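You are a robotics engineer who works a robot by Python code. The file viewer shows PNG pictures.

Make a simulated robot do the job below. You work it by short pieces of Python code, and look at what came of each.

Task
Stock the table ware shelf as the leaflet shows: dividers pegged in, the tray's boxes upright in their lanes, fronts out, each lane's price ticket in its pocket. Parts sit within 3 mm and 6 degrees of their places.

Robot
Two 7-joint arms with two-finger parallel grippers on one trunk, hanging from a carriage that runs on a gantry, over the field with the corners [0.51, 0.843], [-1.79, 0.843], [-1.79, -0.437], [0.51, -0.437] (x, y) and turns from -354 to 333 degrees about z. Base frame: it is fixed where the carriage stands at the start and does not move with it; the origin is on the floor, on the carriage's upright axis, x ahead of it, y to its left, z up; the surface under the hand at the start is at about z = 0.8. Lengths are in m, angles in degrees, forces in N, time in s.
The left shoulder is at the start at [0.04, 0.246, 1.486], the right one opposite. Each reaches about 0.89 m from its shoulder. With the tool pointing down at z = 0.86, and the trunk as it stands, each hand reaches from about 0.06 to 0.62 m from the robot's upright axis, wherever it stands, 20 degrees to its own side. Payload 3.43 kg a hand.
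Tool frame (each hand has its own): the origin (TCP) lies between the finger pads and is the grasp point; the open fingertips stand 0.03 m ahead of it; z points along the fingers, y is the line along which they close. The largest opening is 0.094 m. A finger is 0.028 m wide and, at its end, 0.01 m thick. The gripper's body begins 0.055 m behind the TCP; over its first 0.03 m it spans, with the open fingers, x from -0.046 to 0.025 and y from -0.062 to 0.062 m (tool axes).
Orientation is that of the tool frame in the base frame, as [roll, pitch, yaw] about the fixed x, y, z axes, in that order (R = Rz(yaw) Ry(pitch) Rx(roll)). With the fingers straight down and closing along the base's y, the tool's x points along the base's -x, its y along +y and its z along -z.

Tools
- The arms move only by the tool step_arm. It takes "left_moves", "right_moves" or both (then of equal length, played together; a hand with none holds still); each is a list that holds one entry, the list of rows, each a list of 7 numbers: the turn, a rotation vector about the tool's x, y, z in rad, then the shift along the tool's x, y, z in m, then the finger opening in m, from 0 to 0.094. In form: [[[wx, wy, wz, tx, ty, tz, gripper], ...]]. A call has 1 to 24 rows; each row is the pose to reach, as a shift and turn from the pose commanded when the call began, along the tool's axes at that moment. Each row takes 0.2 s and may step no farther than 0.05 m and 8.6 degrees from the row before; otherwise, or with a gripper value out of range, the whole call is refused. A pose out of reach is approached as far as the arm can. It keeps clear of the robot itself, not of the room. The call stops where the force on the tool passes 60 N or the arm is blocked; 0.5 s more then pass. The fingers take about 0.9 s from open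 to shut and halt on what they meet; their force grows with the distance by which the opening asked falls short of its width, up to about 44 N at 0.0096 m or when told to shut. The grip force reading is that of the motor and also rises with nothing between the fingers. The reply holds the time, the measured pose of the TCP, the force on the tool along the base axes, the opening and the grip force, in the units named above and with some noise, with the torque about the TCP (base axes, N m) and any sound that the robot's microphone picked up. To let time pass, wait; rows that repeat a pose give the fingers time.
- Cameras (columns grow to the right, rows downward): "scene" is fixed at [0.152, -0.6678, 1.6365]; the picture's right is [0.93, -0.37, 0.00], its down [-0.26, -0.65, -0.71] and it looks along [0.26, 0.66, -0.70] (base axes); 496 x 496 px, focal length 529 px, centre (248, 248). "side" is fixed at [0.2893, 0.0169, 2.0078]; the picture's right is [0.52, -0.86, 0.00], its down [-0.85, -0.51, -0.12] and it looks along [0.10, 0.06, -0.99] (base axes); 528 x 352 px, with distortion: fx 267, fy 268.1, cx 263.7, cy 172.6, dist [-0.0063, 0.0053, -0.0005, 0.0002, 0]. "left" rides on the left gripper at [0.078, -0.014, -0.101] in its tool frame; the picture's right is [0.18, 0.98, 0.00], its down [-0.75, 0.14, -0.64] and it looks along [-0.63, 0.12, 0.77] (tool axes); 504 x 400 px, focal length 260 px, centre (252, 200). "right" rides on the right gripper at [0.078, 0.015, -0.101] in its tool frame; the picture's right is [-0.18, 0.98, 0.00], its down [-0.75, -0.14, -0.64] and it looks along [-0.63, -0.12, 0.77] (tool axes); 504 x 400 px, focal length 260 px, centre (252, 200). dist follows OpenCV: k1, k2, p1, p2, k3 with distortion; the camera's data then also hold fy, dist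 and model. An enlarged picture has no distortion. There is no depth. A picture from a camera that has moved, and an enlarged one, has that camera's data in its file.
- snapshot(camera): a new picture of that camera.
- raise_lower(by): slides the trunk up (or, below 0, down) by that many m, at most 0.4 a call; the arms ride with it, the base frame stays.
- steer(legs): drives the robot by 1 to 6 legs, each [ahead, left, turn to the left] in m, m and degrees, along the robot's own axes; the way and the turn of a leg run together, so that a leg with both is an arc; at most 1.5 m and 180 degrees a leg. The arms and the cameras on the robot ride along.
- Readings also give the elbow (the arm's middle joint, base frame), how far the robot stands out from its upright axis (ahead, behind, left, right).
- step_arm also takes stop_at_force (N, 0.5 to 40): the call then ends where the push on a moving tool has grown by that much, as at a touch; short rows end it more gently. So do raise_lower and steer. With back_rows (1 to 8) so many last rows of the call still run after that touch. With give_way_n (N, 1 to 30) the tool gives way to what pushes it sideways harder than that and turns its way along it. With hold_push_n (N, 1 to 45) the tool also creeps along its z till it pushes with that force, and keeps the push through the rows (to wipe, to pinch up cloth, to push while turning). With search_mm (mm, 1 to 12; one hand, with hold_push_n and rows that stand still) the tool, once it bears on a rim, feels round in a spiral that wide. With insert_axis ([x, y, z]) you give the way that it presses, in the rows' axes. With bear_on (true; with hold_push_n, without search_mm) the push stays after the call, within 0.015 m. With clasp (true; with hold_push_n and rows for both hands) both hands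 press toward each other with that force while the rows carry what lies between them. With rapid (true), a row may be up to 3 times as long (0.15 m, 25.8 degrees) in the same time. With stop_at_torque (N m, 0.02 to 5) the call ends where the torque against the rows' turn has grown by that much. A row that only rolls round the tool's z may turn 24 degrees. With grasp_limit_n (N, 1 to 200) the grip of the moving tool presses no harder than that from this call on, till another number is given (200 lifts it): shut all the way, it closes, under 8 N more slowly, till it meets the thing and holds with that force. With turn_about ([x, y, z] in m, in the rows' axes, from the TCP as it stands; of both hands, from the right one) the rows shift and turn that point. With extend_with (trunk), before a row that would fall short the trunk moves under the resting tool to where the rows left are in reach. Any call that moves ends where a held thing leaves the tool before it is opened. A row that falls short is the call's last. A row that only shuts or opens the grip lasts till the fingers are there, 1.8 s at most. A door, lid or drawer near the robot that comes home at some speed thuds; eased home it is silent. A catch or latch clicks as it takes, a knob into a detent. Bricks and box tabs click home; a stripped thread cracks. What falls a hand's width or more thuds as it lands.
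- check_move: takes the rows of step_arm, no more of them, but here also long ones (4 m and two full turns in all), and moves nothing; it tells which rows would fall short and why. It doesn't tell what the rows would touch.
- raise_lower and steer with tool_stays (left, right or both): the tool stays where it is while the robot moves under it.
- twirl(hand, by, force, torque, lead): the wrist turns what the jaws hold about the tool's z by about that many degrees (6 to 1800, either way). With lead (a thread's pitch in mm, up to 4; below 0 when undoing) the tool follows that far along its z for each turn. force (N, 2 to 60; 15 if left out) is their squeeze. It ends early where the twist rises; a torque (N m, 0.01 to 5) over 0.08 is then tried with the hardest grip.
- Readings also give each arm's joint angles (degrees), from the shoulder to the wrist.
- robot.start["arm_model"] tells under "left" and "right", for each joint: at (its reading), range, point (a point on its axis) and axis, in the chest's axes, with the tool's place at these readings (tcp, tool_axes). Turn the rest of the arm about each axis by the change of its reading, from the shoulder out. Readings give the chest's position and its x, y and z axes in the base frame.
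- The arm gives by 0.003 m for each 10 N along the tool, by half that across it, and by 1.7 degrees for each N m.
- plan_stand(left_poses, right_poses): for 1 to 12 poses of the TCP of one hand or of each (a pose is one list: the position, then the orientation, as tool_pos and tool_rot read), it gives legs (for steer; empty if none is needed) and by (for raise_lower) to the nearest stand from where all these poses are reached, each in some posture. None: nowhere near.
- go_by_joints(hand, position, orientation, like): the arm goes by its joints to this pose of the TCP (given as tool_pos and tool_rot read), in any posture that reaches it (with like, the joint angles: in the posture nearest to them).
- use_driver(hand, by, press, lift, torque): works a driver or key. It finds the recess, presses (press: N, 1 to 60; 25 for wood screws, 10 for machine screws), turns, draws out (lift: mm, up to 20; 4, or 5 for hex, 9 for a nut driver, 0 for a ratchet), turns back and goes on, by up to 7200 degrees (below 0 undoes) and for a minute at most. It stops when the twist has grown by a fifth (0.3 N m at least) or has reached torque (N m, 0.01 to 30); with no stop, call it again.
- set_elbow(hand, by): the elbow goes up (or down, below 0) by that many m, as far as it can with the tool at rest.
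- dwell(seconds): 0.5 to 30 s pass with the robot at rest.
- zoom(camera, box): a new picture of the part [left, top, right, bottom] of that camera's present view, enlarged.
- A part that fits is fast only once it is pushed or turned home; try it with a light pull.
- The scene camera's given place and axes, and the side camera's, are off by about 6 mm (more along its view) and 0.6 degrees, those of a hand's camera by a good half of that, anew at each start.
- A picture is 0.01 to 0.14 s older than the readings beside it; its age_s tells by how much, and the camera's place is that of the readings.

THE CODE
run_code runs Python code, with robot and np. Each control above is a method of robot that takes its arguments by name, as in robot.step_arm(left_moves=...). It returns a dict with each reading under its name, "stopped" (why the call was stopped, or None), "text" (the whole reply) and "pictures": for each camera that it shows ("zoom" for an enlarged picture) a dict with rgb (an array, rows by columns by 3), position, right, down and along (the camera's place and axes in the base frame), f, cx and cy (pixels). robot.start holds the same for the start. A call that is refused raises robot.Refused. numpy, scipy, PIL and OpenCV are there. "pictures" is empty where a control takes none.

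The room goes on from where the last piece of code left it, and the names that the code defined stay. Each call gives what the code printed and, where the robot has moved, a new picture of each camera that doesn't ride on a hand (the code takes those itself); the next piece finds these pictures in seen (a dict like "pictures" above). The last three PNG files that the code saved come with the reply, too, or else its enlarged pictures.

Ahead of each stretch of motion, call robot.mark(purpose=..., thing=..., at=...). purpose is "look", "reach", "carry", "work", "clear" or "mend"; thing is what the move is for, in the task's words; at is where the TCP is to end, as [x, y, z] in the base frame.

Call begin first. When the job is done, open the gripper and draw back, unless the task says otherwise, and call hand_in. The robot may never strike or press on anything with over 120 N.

Request:
begin()

```text
The code runs in /workdir/runs/start0.
time: 0.0
left_tool_pos: [0.4658, 0.242, 1.0]
left_tool_rot: [-180.0, 0.0, -180.0]
left_force: [0.7, -0.1, 0.7]
left_ft_torque: [0.01, 0.02, -0.01]
left_finger_gap: 0.0941
left_grasp_force: 0.0
left_joint angles: [5.8, 0.2, -1.3, 95.2, 1.7, -101.0, -0.4]
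left_elbow: [0.1056, 0.2457, 1.149]
right_tool_pos: [0.5004, -0.1863, 1.2984]
right_tool_rot: [180.0, 0.0, -180.0]
right_force: [1.2, -0.5, 0.1]
right_ft_torque: [-0.02, 0.03, 0.03]
right_finger_gap: 0.0937
right_grasp_force: 0.0
right_joint angles: [111.0, 34.1, -105.7, 99.1, -83.6, 16.5, 153.6]
right_elbow: [0.3237, -0.4103, 1.5862]
trunk travel left (down, up): [-0.639, 0.142]
robot x, y, heading: [0.0001, 0.0025, -0.3]
stands out: [0.552, 0.094, 0.304, 0.487]
chest position: [-0.0002, 0.0011, 1.4853]
chest axes: [[1.0, 0.0, 0.0], [0.0, 1.0, 0.0], [0.0, 0.0, 1.0]]
at 0 s; pictures: scene, side
```

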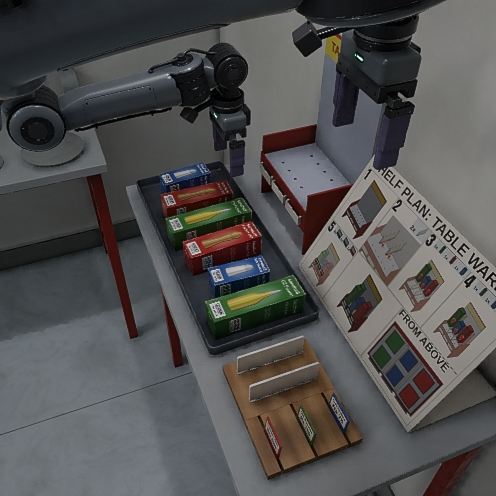

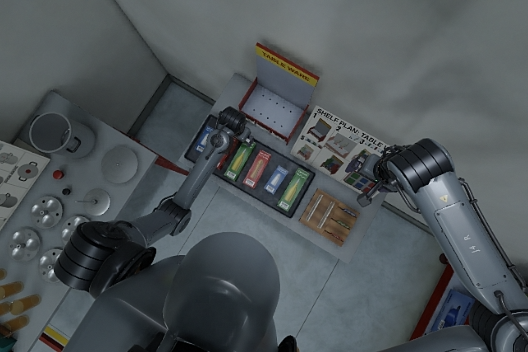

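```python
from PIL import Image
import cv2
def save(p,name,scale=1):
    im=Image.fromarray(p['rgb'])
    if scale!=1: im=im.resize((int(im.width*scale),int(im.height*scale)),Image.LANCZOS)
    im.save(name)
print(robot.start.keys())
print(robot.start['arm_model'])
r=robot.zoom(camera='scene',box=[296,150,496,440])
print(r['text'])
p=r['pictures']['zoom']; print(p['rgb'].shape,{k:v for k,v in p.items() if k!='rgb'})
save(p,'a.png')
r=robot.snapshot(camera='right'); save(r['pictures']['right'],'b.png',2)
r=robot.snapshot(camera='left'); save(r['pictures']['left'],'c.png',2)
```

```text
dict_keys(['stopped', 'text', 'time', 'left_tool_pos', 'left_tool_rot', 'left_force', 'left_ft_torque', 'left_finger_gap', 'left_grasp_force', 'left_joint angles', 'left_elbow', 'right_tool_pos', 'right_tool_rot', 'right_force', 'right_ft_torque', 'right_finger_gap', 'right_grasp_force', 'right_joint angles', 'right_elbow', 'trunk travel left (down, up)', 'robot x, y, heading', 'stands out', 'chest position', 'chest axes', 'pictures', 'arm_model'])
{'left': {'at': [5.84, 0.19, -1.31, 95.19, 1.67, -101.02, -0.37], 'range': [[-66.0, 170.0], [-23.0, 147.0], [-147.0, 147.0], [2.0, 144.0], [-84.0, 84.0], [-115.0, 115.0], [-172.0, 172.0]], 'point': [[0.04, 0.1732, 0.0], [0.04, 0.2462, 0.0], [0.0503, 0.2465, -0.1011], [0.1055, 0.2466, -0.3338], [0.3893, 0.2401, -0.3104], [0.466, 0.2406, -0.2955], [0.466, 0.2406, -0.3505]], 'axis': [[0.0, -1.0, 0.0], [0.9948, 0.0, 0.1017], [-0.1017, -0.0033, 0.9948], [-0.0224, -0.9997, -0.0056], [-0.1912, -0.0012, 0.9816], [0.0063, -1.0, 0.0], [0.0, 0.0, 1.0]], 'slides': [False, False, False, False, False, False, False], 'tcp': [0.466, 0.2406, -0.4855], 'tool_axes': [[-1.0, 0.0001, 0.0], [0.0001, 1.0, 0.0], [0.0, 0.0, -1.0]]}, 'right': {'at': [110.99, 34.05, -105.75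, 99.08, -83.65, 16.48, 153.59], 'range': [[-66.0, 170.0], [-23.0, 147.0], [-147.0, 147.0], [2.0, 144.0], [-84.0, 84.0], [-115.0, 115.0], [-172.0, 172.0]], 'point': [[0.04, -0.1732, 0.0], [0.04, -0.2462, 0.0], [0.1186, -0.3031, 0.0302], [0.3208, -0.411, 0.0987], [0.4809, -0.1764, 0.0774], [0.5008, -0.1863, 0.0025], [0.5008, -0.1863, -0.0525]], 'axis': [[0.0, -1.0, 0.0], [0.3582, 0.0, -0.9336], [0.7735, -0.56, 0.2968], [-0.2029, 0.2248, 0.953], [0.8586, -0.4271, 0.2836], [0.4454, 0.8953, -0.0003], [-0.0002, -0.0003, -1.0]], 'slides': [False, False, False, False, False, False, False], 'tcp': [0.5007, -0.1864, -0.1875], 'tool_axes': [[-1.0, 0.0007, 0.0002], [0.0007, 1.0, -0.0003], [-0.0002, -0.0003, -1.0]]}}
1.71 times; it has an f, cx and cy of its own
(496, 496, 3) {'position': array([ 0.152 , -0.6678,  1.6365]), 'right': array([ 0.9309, -0.3653,  0.    ]), 'down': array([-0.2558, -0.6519, -0.7138]), 'along': array([ 0.2608,  0.6645, -0.7003]), 'f': 904.5, 'cx': 71.8, 'cy': 167.6, 'age_s': 0.09}
at 0 s; pictures: a.png, b.png, c.png
```

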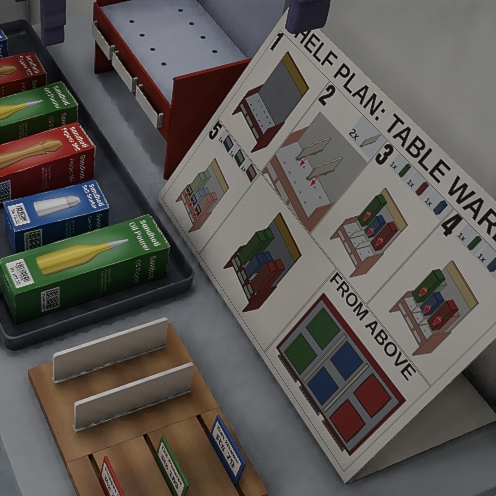

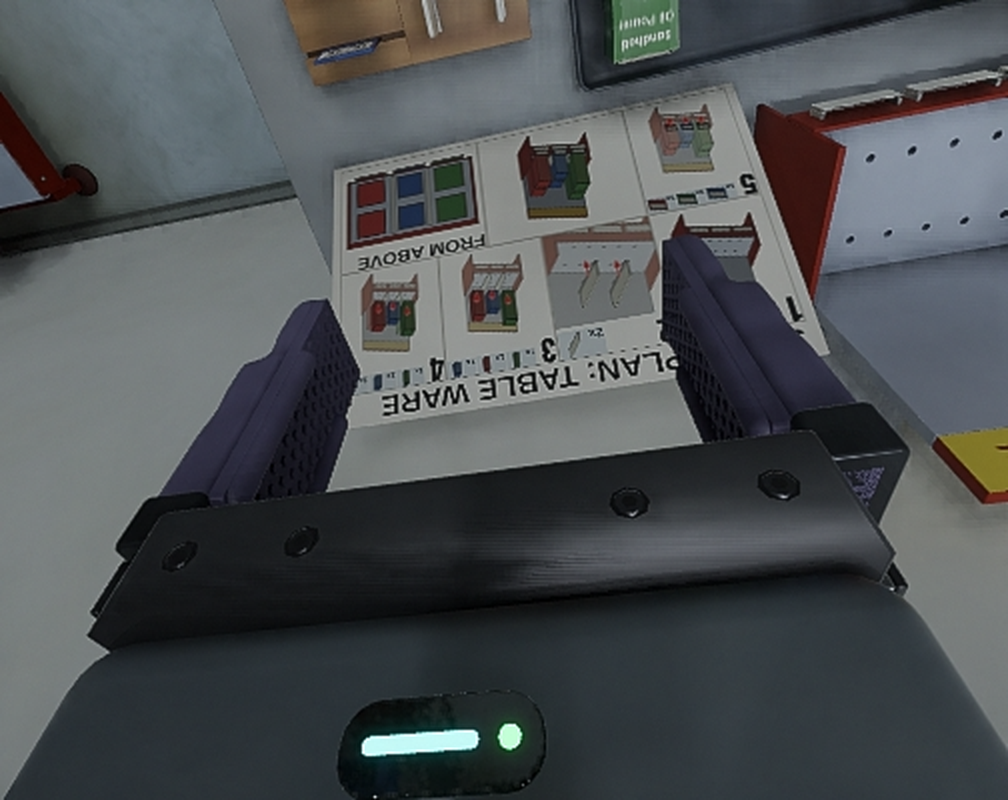

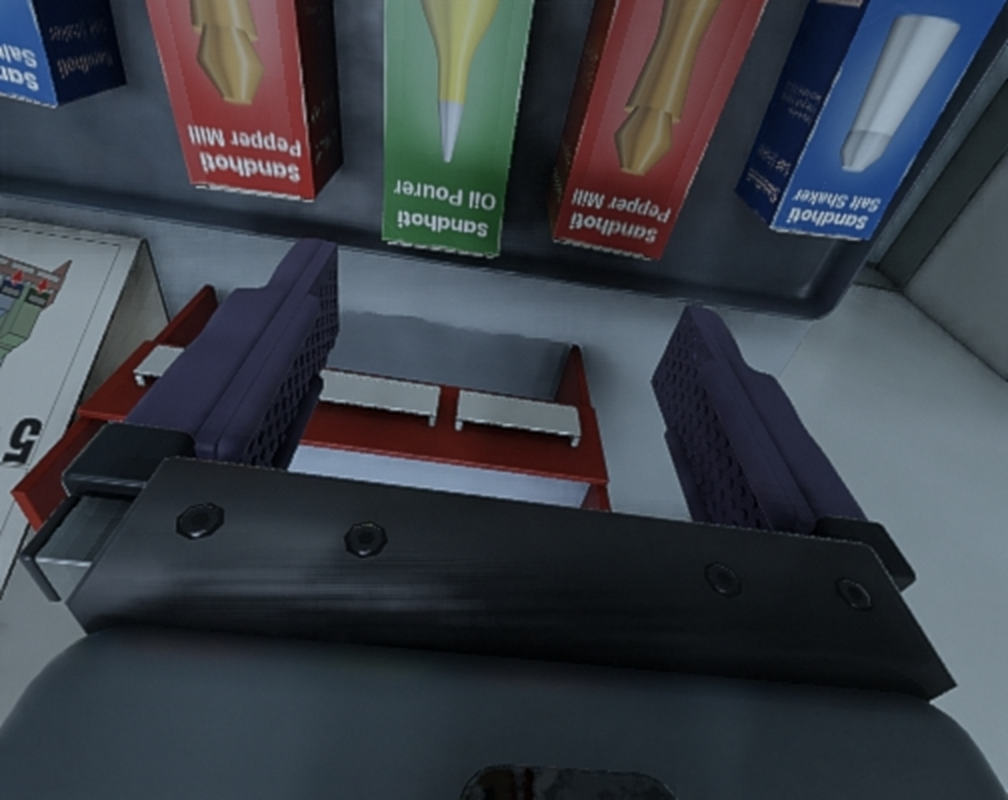

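```python
def Z(cam,box,name=None,rot=False,scale=1):
    r=robot.zoom(camera=cam,box=box); p=r['pictures']['zoom']
    if name:
        im=Image.fromarray(p['rgb'])
        if rot: im=im.rotate(180)
        if scale!=1: im=im.resize((int(im.width*scale),int(im.height*scale)),Image.LANCZOS)
        im.save(name)
    return p
p=Z('right',[260,90,350,180],'a.png',True,2); print(p['rgb'].shape)
p=Z('right',[160,60,280,200],'b.png',True,2)
p=Z('right',[300,35,400,135],'c.png',True,2)
```

```text
(400, 504, 3)
at 0 s; pictures: a.png, b.png, c.png
```

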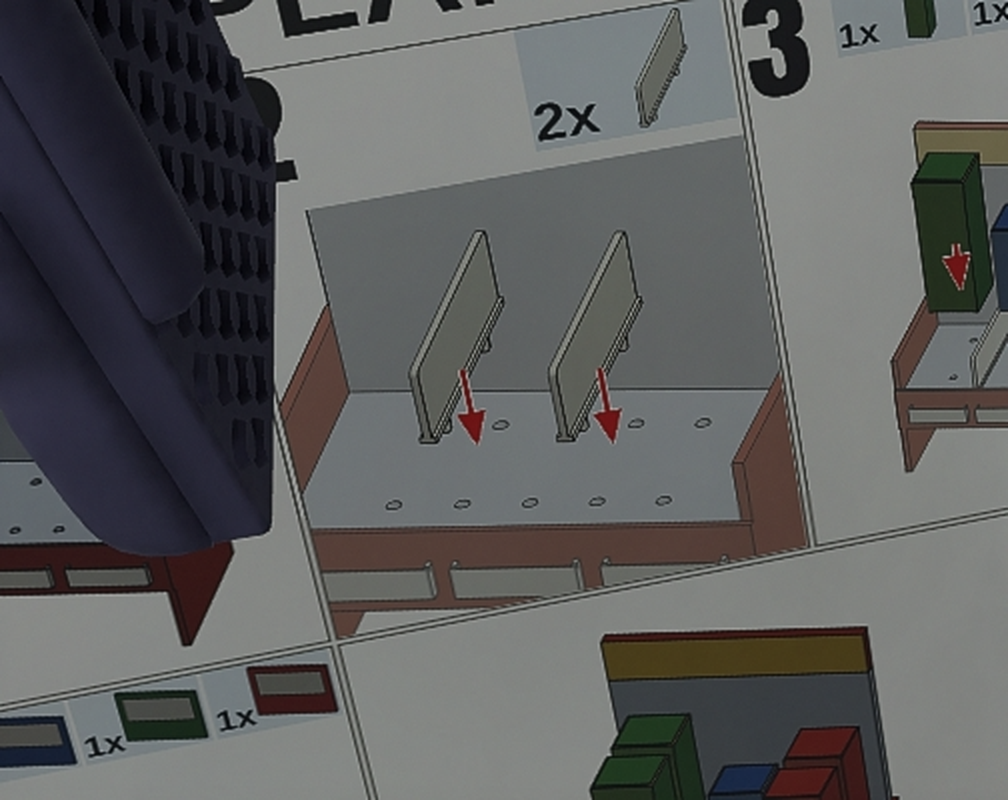

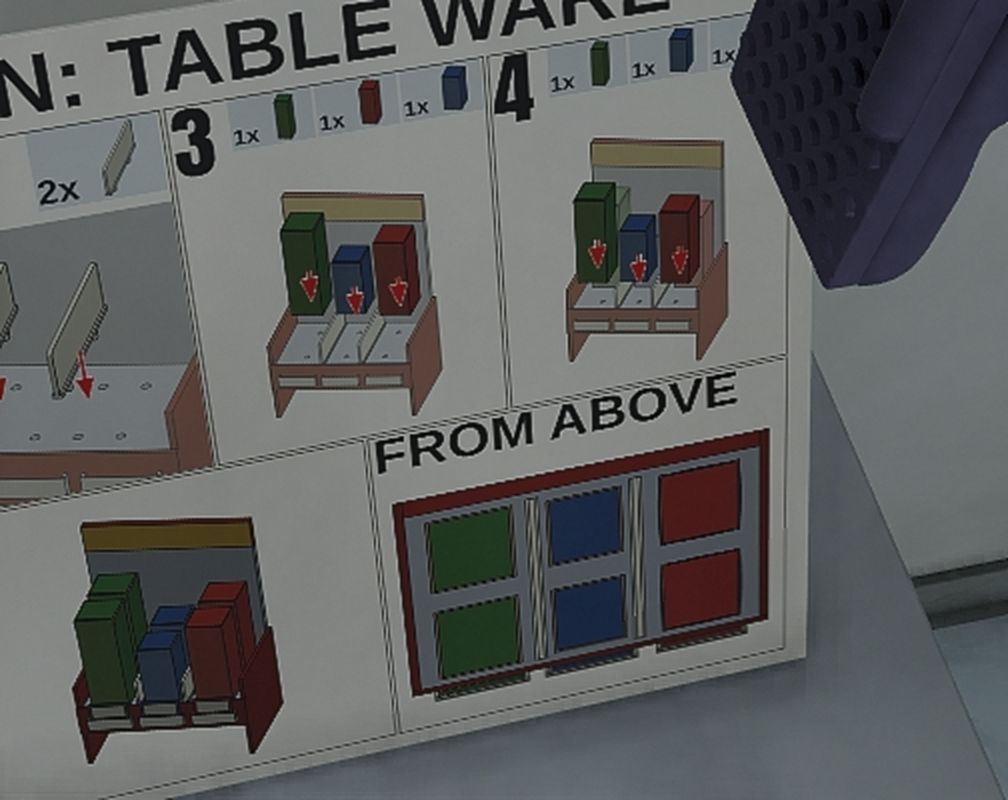

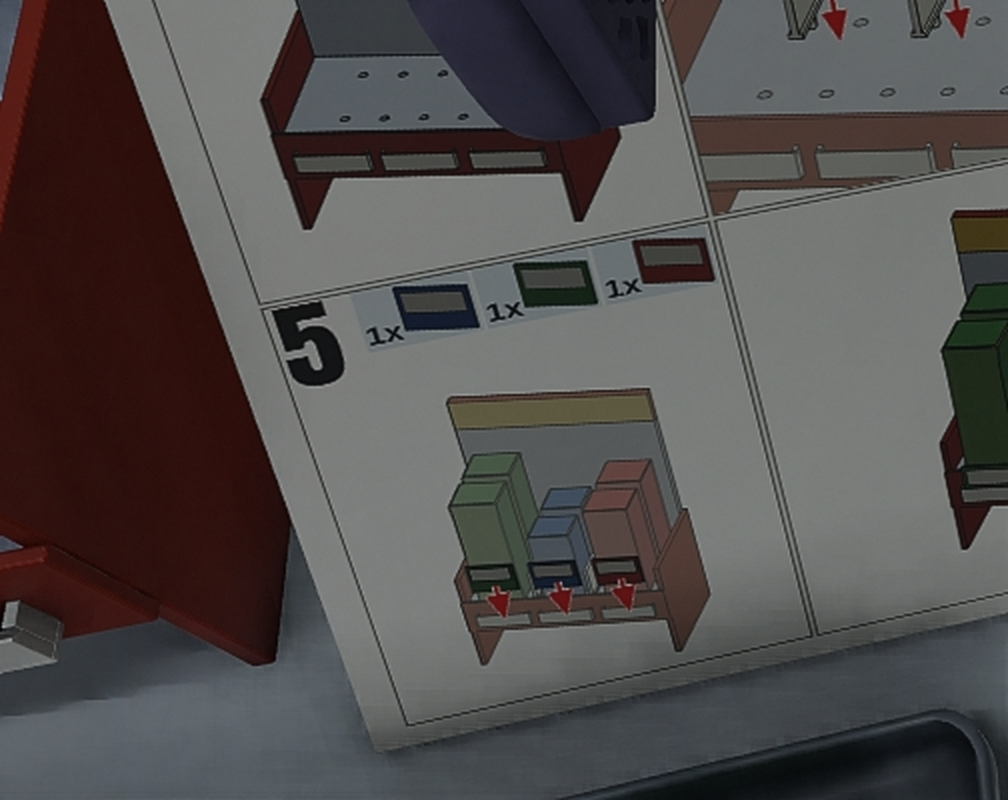

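```python
pa=Z('right',[165,65,245,135],'a.png',True,2)
pb=Z('scene',[250,110,370,260],'b.png',False,2)
pc=Z('scene',[215,325,375,485],'c.png',False,2)
```

```text
at 0 s; pictures: a.png, b.png, c.png
```

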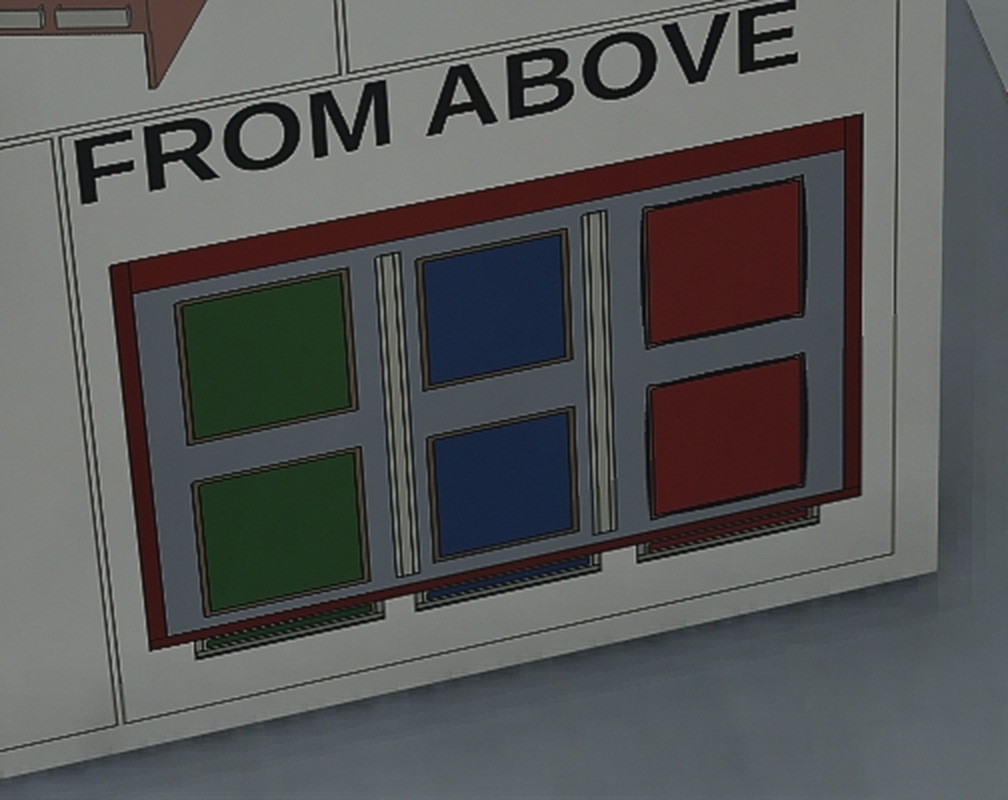

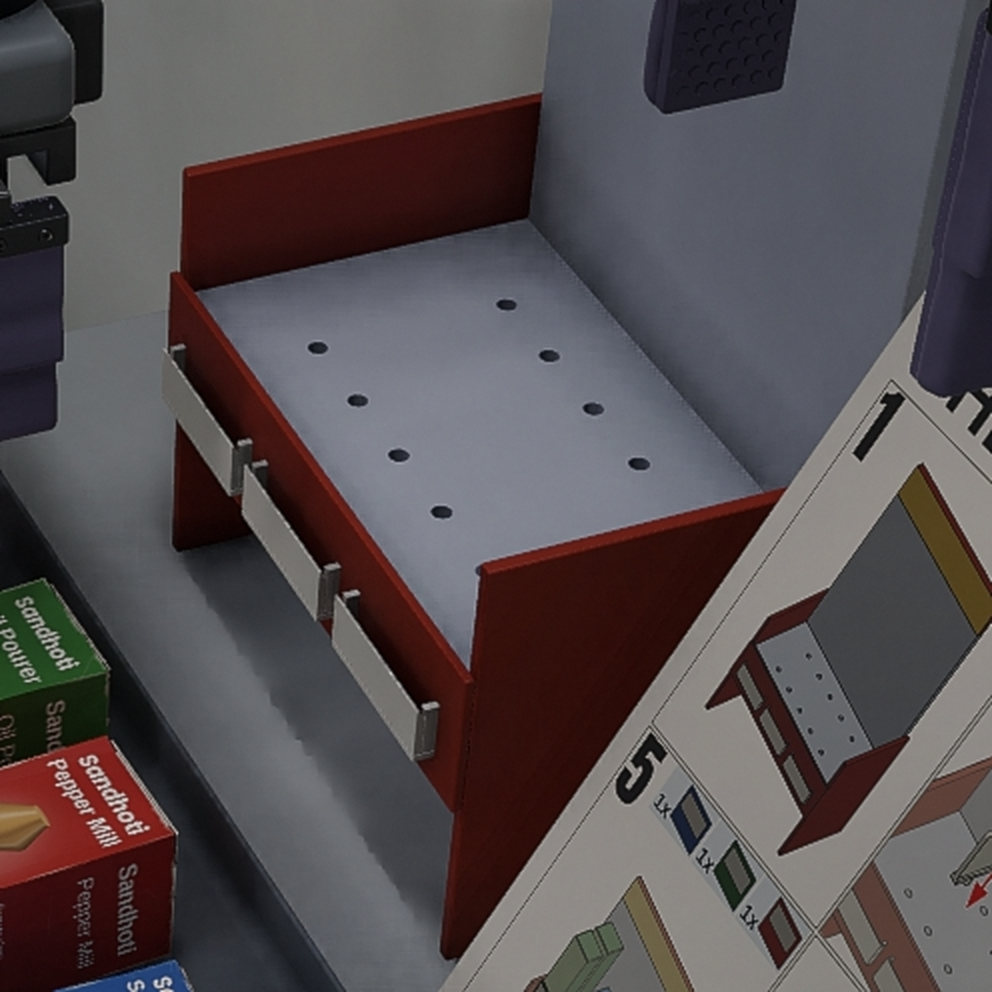

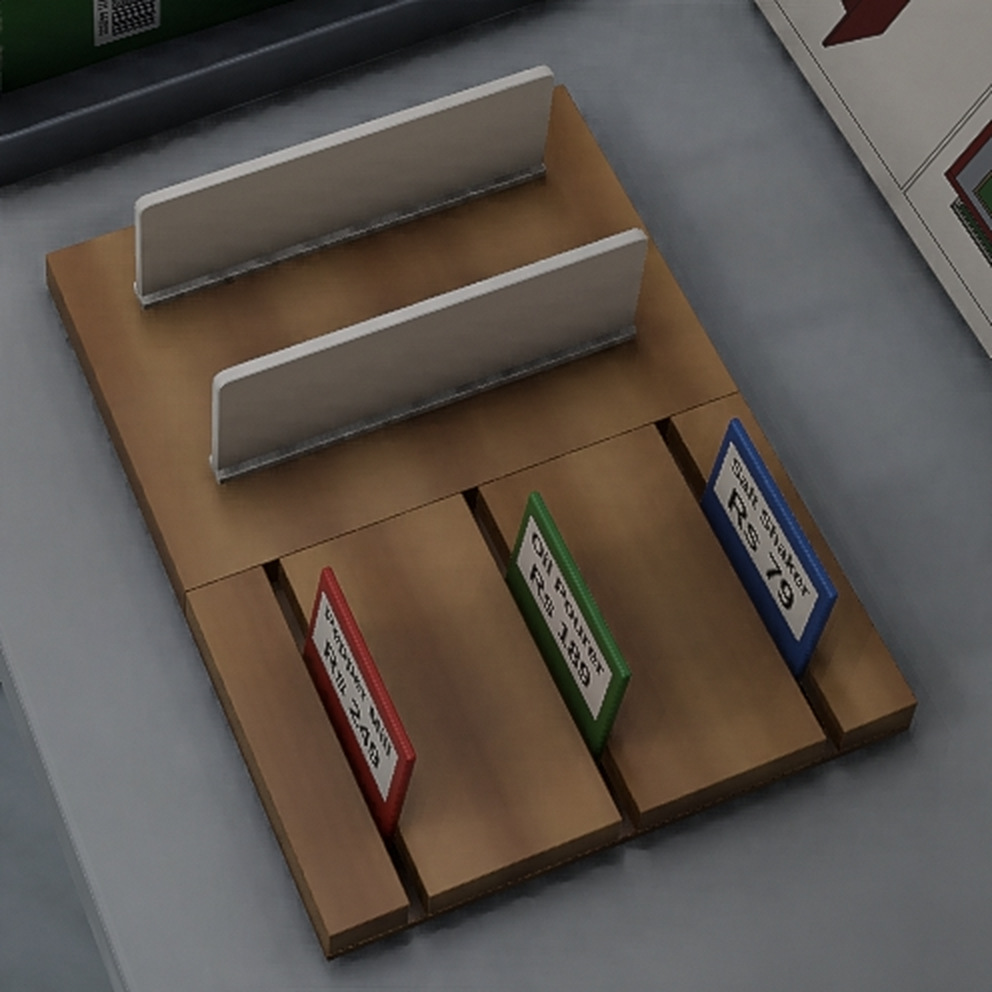

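```python
pd=Z('scene',[125,150,335,360],'a.png',False,2)
pe=Z('side',[215,35,335,155],'b.png',False,2)
pf=Z('side',[170,100,380,260],'c.png',False,2)
```

```text
at 0 s; pictures: a.png, b.png, c.png
```

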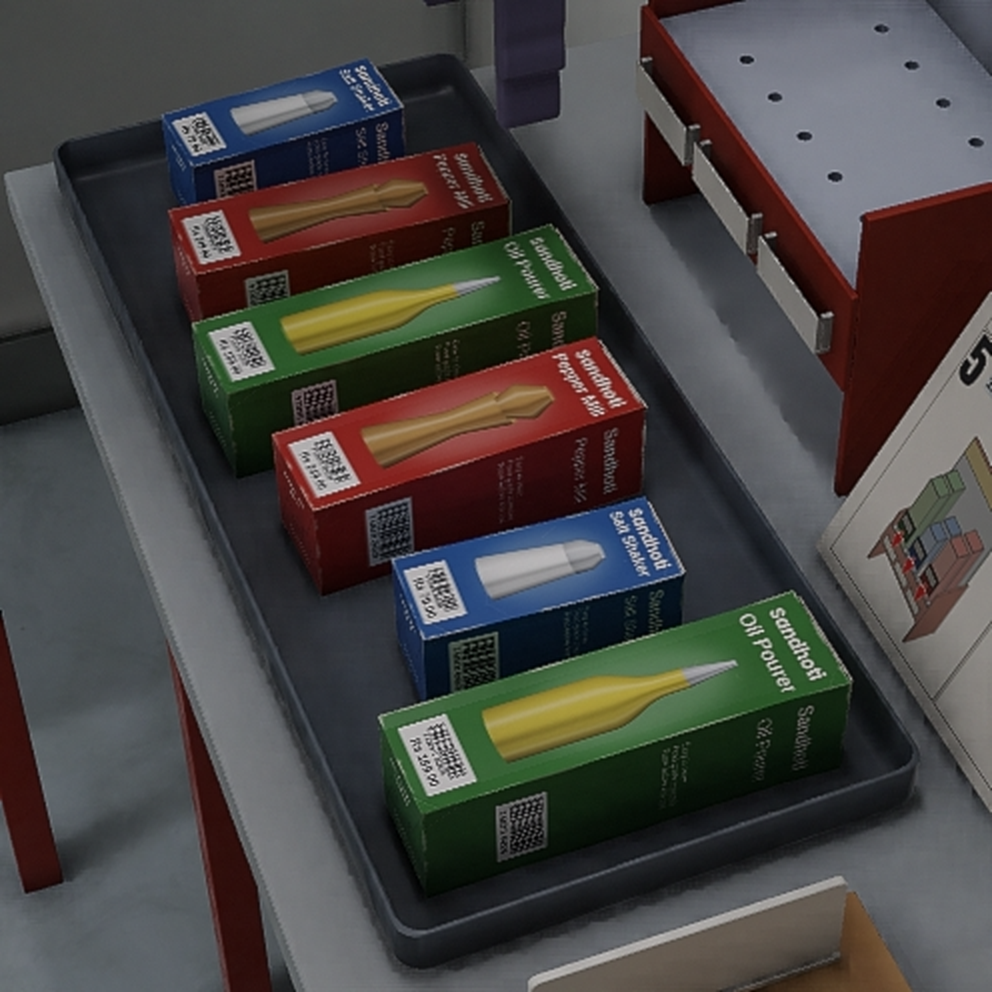

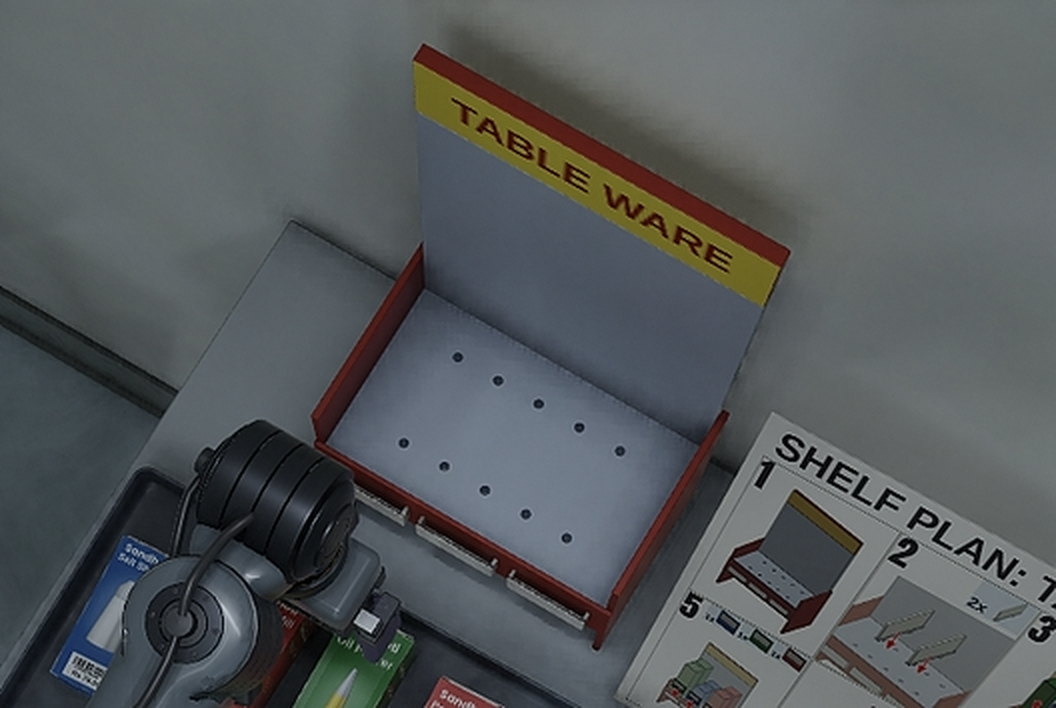

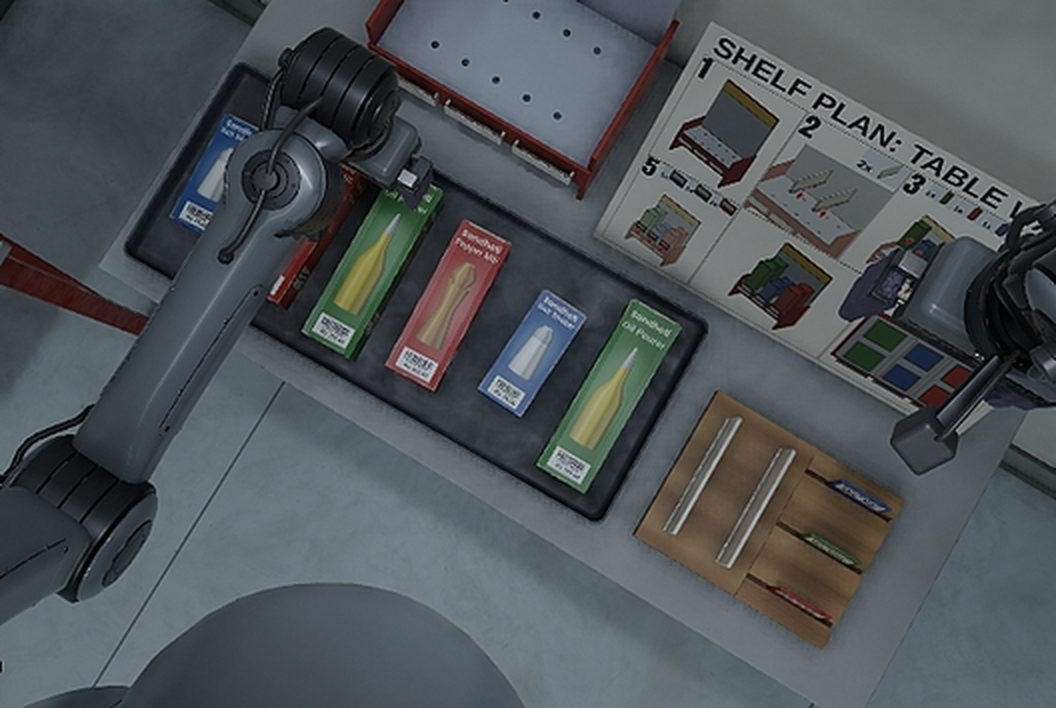

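```python
np.set_printoptions(precision=4,suppress=True,linewidth=150)
def ray(p,u,v):
    d=p['along']+p['right']*(u-p['cx'])/p['f']+p['down']*(v-p['cy'])/p.get('fy',p['f'])
    return np.array(p['position']),d/np.linalg.norm(d)
def ray2(p,u,v,rot=False,s=2):
    H,W=p['rgb'].shape[:2]
    u=(u+0.5)/s-0.5; v=(v+0.5)/s-0.5
    if rot: u=W-1-u; v=H-1-v
    return ray(p,u,v)
def tri(*rs):
    A=np.zeros((3,3));b=np.zeros(3)
    for o,d in rs:
        M=np.eye(3)-np.outer(d,d);A+=M;b+=M@o
    x=np.linalg.solve(A,b)
    return x,[round(1000*np.linalg.norm(np.cross(x-o,d)),1) for o,d in rs]
def atz(r,z):
    o,d=r; return o+d*(z-o[2])/d[2]
def proj(p,X):
    d=np.array(X)-p['position']; z=d@p['along']
    return np.array([p['cx']+p['f']*(d@p['right'])/z,p['cy']+p.get('fy',p['f'])*(d@p['down'])/z])
for n,a,b in [('hF1',(318,347),(404,442)),('hF2',(357,400),(444,466)),('hF3',(398,455),(485,490)),('hF4',(441,512),(526,514)),
              ('hB1',(506,304),(458,357)),('hB2',(549,355),(498,380)),('hB3',(593,408),(539,404)),('hB4',(639,464),(579,427)),
              ('floorBL',(528,219),(426,289)),('wallL front top',(186,170),(314,416)),('wallR front top',(482,570),(610,599)),('foot R',(445,957),(597,648)),('lipR',(470,682),(606,614))]:
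    print(n,*tri(ray2(pb,*a),ray2(pe,*b)))
for n,a,b in [('board NL',(47,256),(636,533)),('board FL',(563,86),(719,391)),('board FR',(917,703),(905,487)),('board NR',(330,938),(826,648)),
              ('div1 near top',(140,203),(671,531)),('div1 far top',(548,68),(737,418)),('div2 near top',(217,378),(724,567)),('div2 far top',(642,232),(791,450)),
              ('red L',(328,569),(777,586)),('red R',(413,757),(831,619)),('green L',(535,494),(807,533)),('green R',(630,674),(861,564)),('blue L',(736,420),(838,480)),('blue R',(835,594),(892,511))]:
    print(n,*tri(ray2(pc,*a),ray2(pf,*b)))
for n,a,b in [('G2 NL',(379,716),(537,465)),('G2 NR',(421,812),(585,493)),('G2 FL',(796,591),(634,298)),('G2 FR',(853,681),(681,324)),
              ('B2 NL',(391,560),(479,391)),('B2 NR',(421,642),(521,416)),('B2 FL',(645,497),(544,289)),('B2 FR',(685,571),(586,313)),
              ('R2 NL',(272,434),(387,366)),('R2 NR',(313,509),(434,391)),('R2 FL',(597,337),(465,220)),('R2 FR',(648,405),(511,243)),
              ('G1 NL',(192,324),(303,330)),('G1 NR',(228,394),(349,355))]:
    print(n,*tri(ray2(pd,*a),ray2(pf,*b)))
```

```text
hF1 [0.6108 0.2635 0.9063] [np.float64(4.2), np.float64(4.2)]
hF2 [0.6105 0.2295 0.9063] [np.float64(4.1), np.float64(4.1)]
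hF3 [0.6102 0.1949 0.9066] [np.float64(4.2), np.float64(4.2)]
hF4 [0.6101 0.1605 0.9069] [np.float64(4.3), np.float64(4.3)]
hB1 [0.6858 0.2636 0.9059] [np.float64(4.4), np.float64(4.4)]
hB2 [0.686  0.2297 0.9058] [np.float64(4.3), np.float64(4.3)]
hB3 [0.6855 0.1948 0.9066] [np.float64(4.4), np.float64(4.4)]
hB4 [0.686  0.1613 0.9057] [np.float64(4.4), np.float64(4.4)]
floorBL [0.7182 0.3106 0.9057] [np.float64(4.4), np.float64(4.4)]
wallL front top [0.58   0.3153 0.956 ] [np.float64(4.0), np.float64(4.0)]
wallR front top [0.5763 0.0739 0.9561] [np.float64(1.9), np.float64(1.9)]
foot R [0.58   0.0724 0.7875] [np.float64(5.2), np.float64(5.2)]
lipR [0.5769 0.0734 0.9111] [np.float64(2.9), np.float64(2.9)]
board NL [ 0.3105 -0.1505  0.8059] [np.float64(5.2), np.float64(5.2)]
board FL [ 0.4779 -0.1508  0.8057] [np.float64(4.2), np.float64(4.2)]
board FR [ 0.4884 -0.3606  0.7927] [np.float64(9.2), np.float64(9.2)]
board NR [ 0.3103 -0.3661  0.8096] [np.float64(5.9), np.float64(5.9)]
div1 near top [ 0.3304 -0.1722  0.8521] [np.float64(3.4), np.float64(3.4)]
div1 far top [ 0.4575 -0.1725  0.8526] [np.float64(3.3), np.float64(3.3)]
div2 near top [ 0.3285 -0.2326  0.8537] [np.float64(2.1), np.float64(2.1)]
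div2 far top [ 0.4578 -0.2326  0.8523] [np.float64(3.4), np.float64(3.4)]
red L [ 0.3389 -0.2882  0.8397] [np.float64(3.1), np.float64(3.1)]
red R [ 0.3378 -0.3457  0.8466] [np.float64(3.6), np.float64(3.6)]
green L [ 0.3984 -0.2883  0.8395] [np.float64(2.7), np.float64(2.7)]
green R [ 0.3983 -0.3454  0.8453] [np.float64(3.6), np.float64(3.6)]
blue L [ 0.4584 -0.2888  0.8406] [np.float64(2.8), np.float64(2.8)]
blue R [ 0.4574 -0.3459  0.8467] [np.float64(4.1), np.float64(4.1)]
G2 NL [ 0.3176 -0.0298  0.8512] [np.float64(3.5), np.float64(3.5)]
G2 NR [ 0.3181 -0.083   0.8521] [np.float64(4.0), np.float64(4.0)]
G2 FL [ 0.5069 -0.0272  0.8491] [np.float64(4.6), np.float64(4.6)]
G2 FR [ 0.5088 -0.08    0.8466] [np.float64(4.8), np.float64(4.8)]
B2 NL [0.3504 0.0556 0.8467] [np.float64(3.2), np.float64(3.2)]
B2 NR [0.3494 0.0081 0.8439] [np.float64(4.7), np.float64(4.7)]
B2 FL [0.4698 0.0533 0.8441] [np.float64(4.1), np.float64(4.1)]
B2 FR [0.4699 0.0057 0.8433] [np.float64(5.0), np.float64(5.0)]
R2 NL [0.324  0.1451 0.8519] [np.float64(3.6), np.float64(3.6)]
R2 NR [0.3271 0.093  0.8515] [np.float64(3.4), np.float64(3.4)]
R2 FL [0.4877 0.156  0.849 ] [np.float64(4.3), np.float64(4.3)]
R2 FR [0.4923 0.1049 0.8478] [np.float64(3.8), np.float64(3.8)]
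G1 NL [0.311  0.2349 0.8491] [np.float64(4.1), np.float64(4.1)]
G1 NR [0.3138 0.1833 0.8471] [np.float64(3.8), np.float64(3.8)]
at 0 s; pictures: none, as the robot has not moved
```

```python
ims=[]
for i in range(6):
    p=Z('right',[170,72,244,130]); ims.append(p['rgb'].astype(float))
pa2=p
avg=np.mean(ims,0)
def pix_from(pold,u,v,pnew,rot=False,s=2):
    o,d=ray2(pold,u,v,rot,s); return proj(pnew,o+d)
src=np.array([pix_from(pa,*q,pa2,True) for q in [(110,267),(863,114),(860,495),(150,651)]],np.float32)
print(src)
S=5.0
Wd,Dp=243,150
dst=np.array([[0,0],[Wd,0],[Wd,Dp],[0,Dp]],np.float32)*S+50
Hh=cv2.getPerspectiveTransform(src,dst)
out=cv2.warpPerspective(avg.astype(np.float32),Hh,(int(Wd*S+100),int(Dp*S+150)),flags=cv2.INTER_CUBIC)
out=np.clip(out*1.8,0,255).astype(np.uint8)
Image.fromarray(out).save('a.png')
# aspect from scene view
pg=Z('scene',[360,315,450,420],'b.png',False,2)
ph=Z('right',[370,30,504,260],'c.png',True,2)
```

```text
[[472.0414 271.6211]
 [ 23.3515 362.7934]
 [ 25.1361 135.7761]
 [448.2007  42.8109]]
at 0 s; pictures: a.png, b.png, c.png
```

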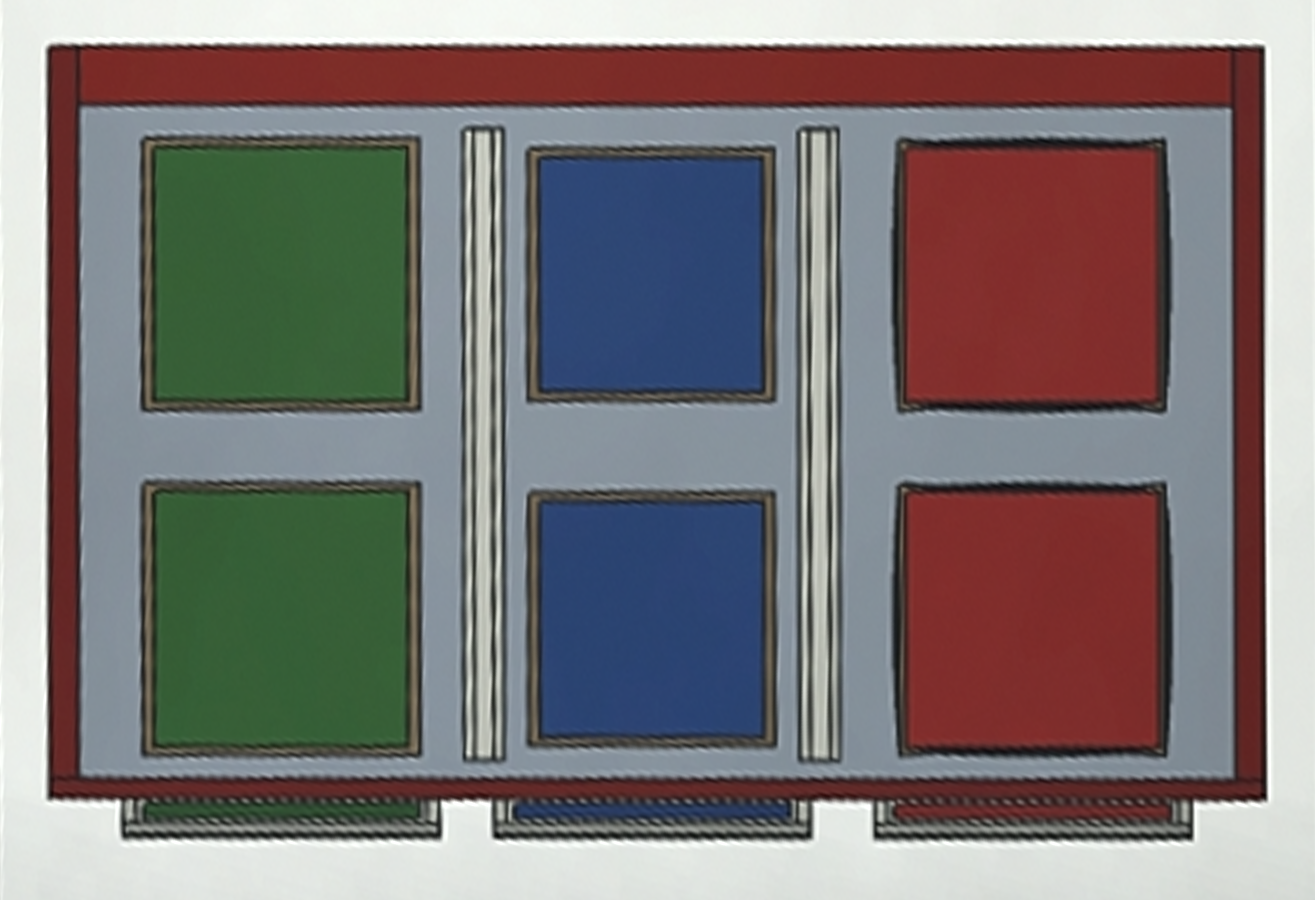

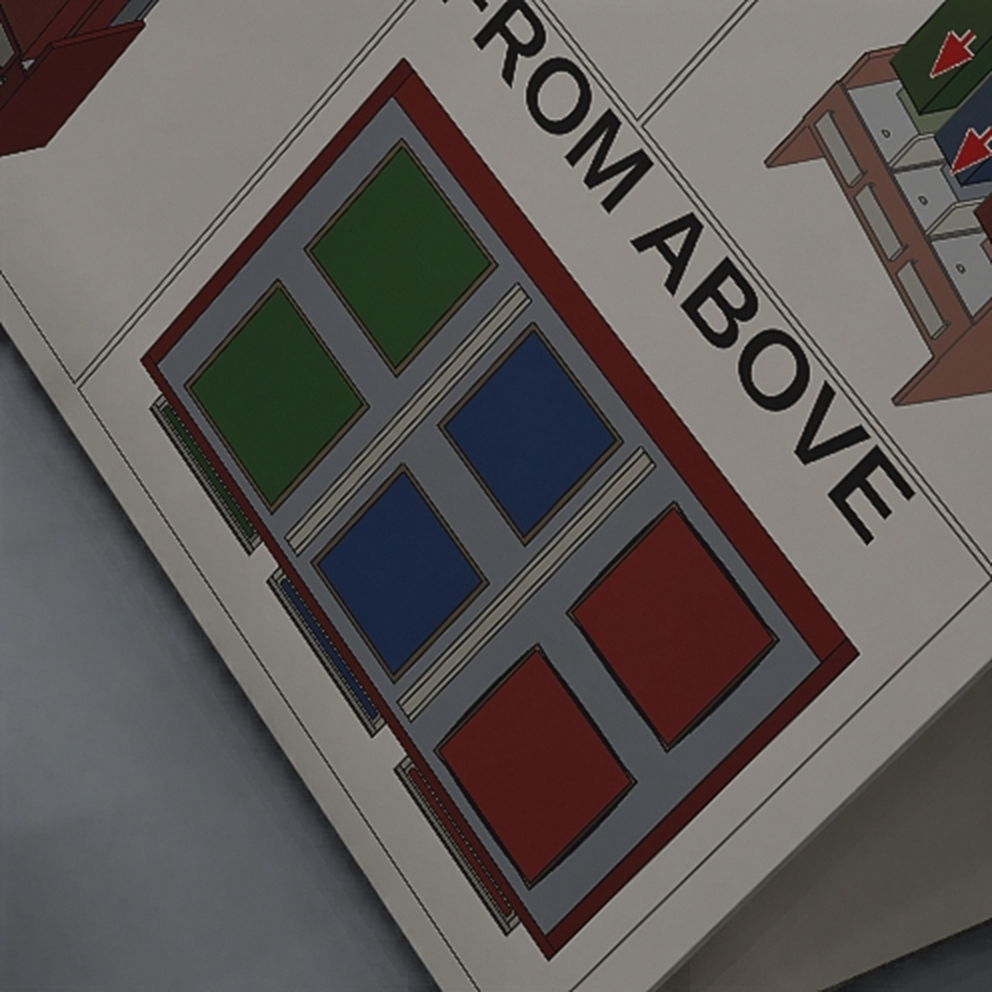

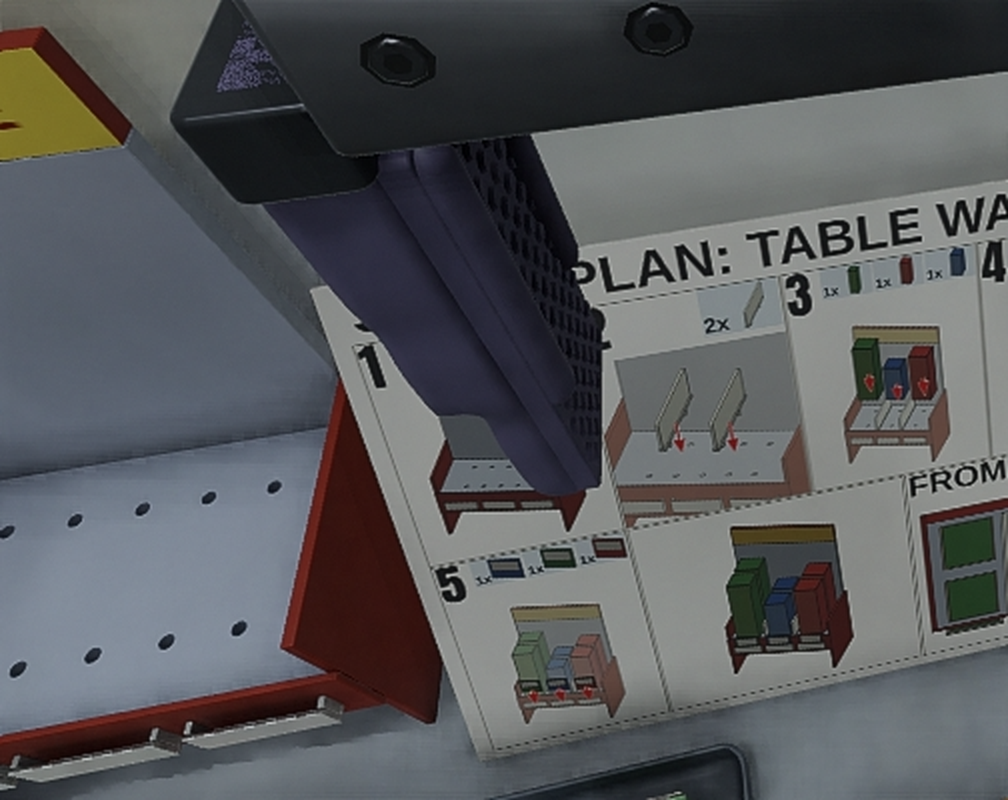

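```python
def ZA(cam,box,name=None,rot=False,scale=2,n=4,gain=1.0,gamma=1.0):
    ps=[Z(cam,box) for i in range(n)]
    p=dict(ps[0]); p['rgb']=np.mean([q['rgb'].astype(np.float32) for q in ps],0)
    for k in ['position','right','down','along']:
        p[k]=np.mean([q[k] for q in ps],0)
    p['sd']=np.std([q['position'] for q in ps],0); p['cam']=cam
    if name: show(p,name,rot,scale,gain,gamma)
    return p
def show(p,name,rot=False,scale=2,gain=1.0,gamma=1.0):
    a=np.clip(255*(np.asarray(p['rgb'],np.float32)*gain/255)**gamma,0,255).astype(np.uint8)
    im=Image.fromarray(a)
    if rot: im=im.rotate(180)
    if scale!=1: im=im.resize((int(im.width*scale),int(im.height*scale)),Image.LANCZOS)
    im.save(name)
s_pock=ZA('scene',[252,150,334,232],'a.png',gain=1.4)
l_pock=ZA('left',[200,165,315,256],'b.png',True,gain=1.4); print(l_pock['sd'])
s_tick=ZA('scene',[255,385,355,470],'c.png',gain=1.4)
```

```text
[0. 0. 0.]
at 0 s; pictures: a.png, b.png, c.png
```

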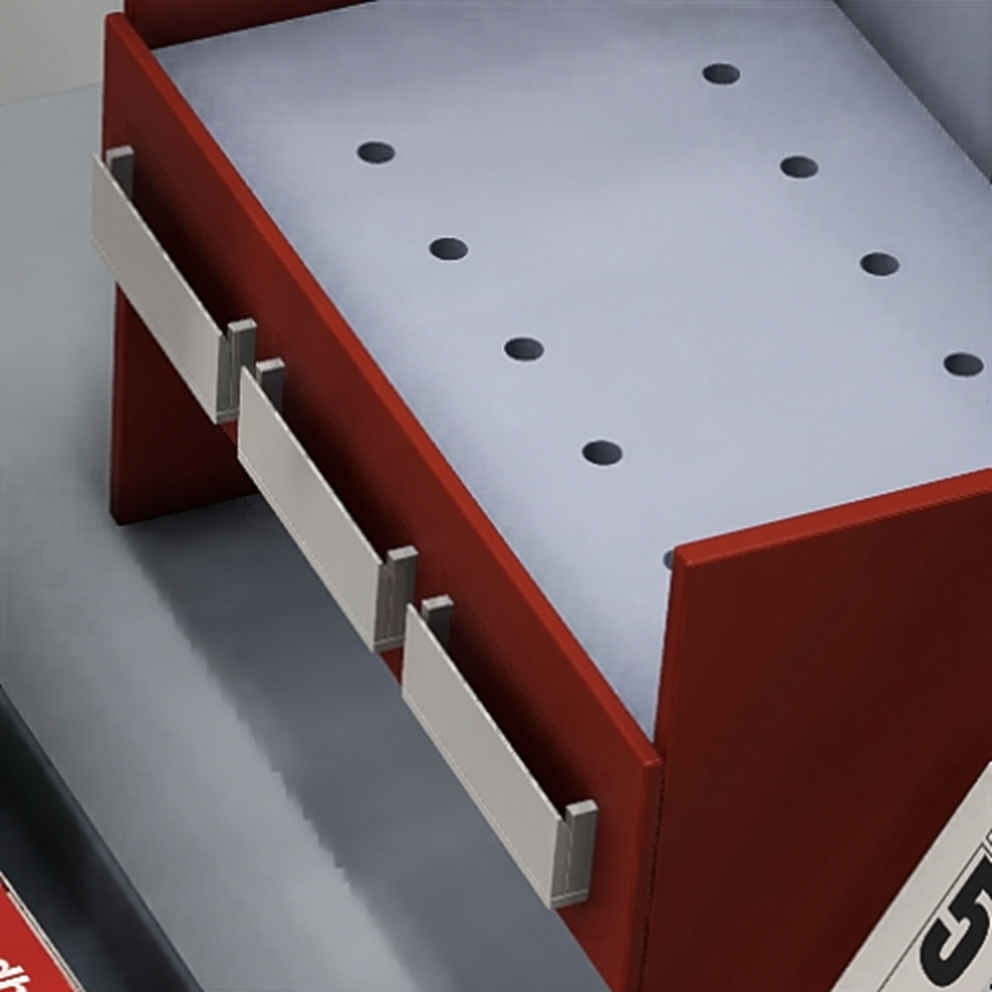

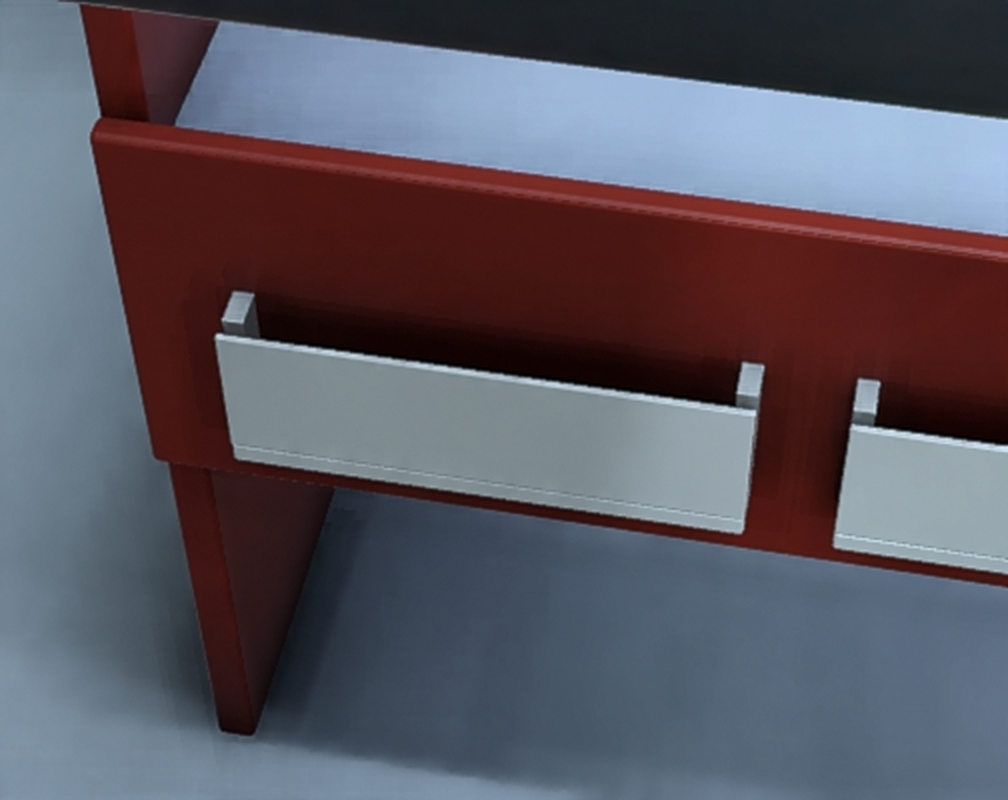

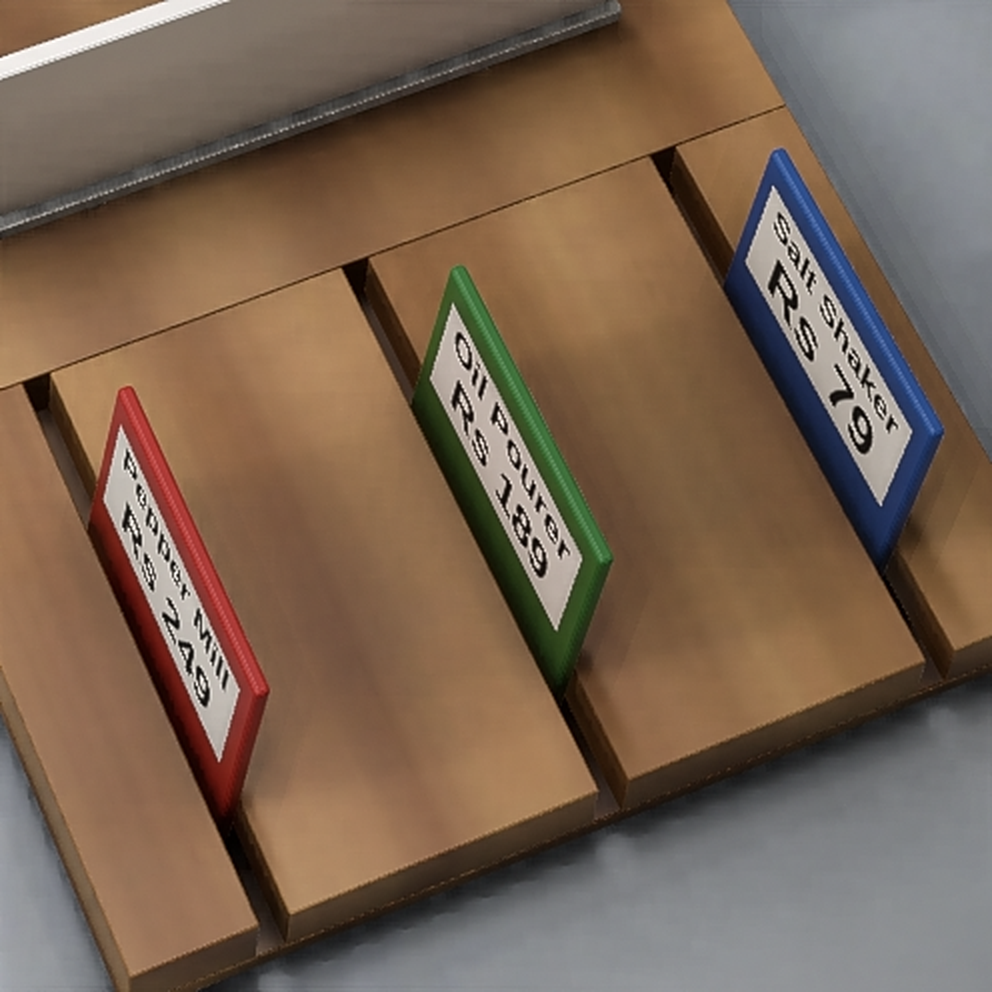

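```python
s_rg=ZA('scene',[280,10,450,180],'a.png',gain=1.5,gamma=0.8)
s_lg=ZA('scene',[165,35,305,185],'b.png',gain=1.5,gamma=0.8)
r_bd=ZA('right',[135,0,275,60],'c.png',True,gain=1.4)
```

```text
at 0 s; pictures: a.png, b.png, c.png
```

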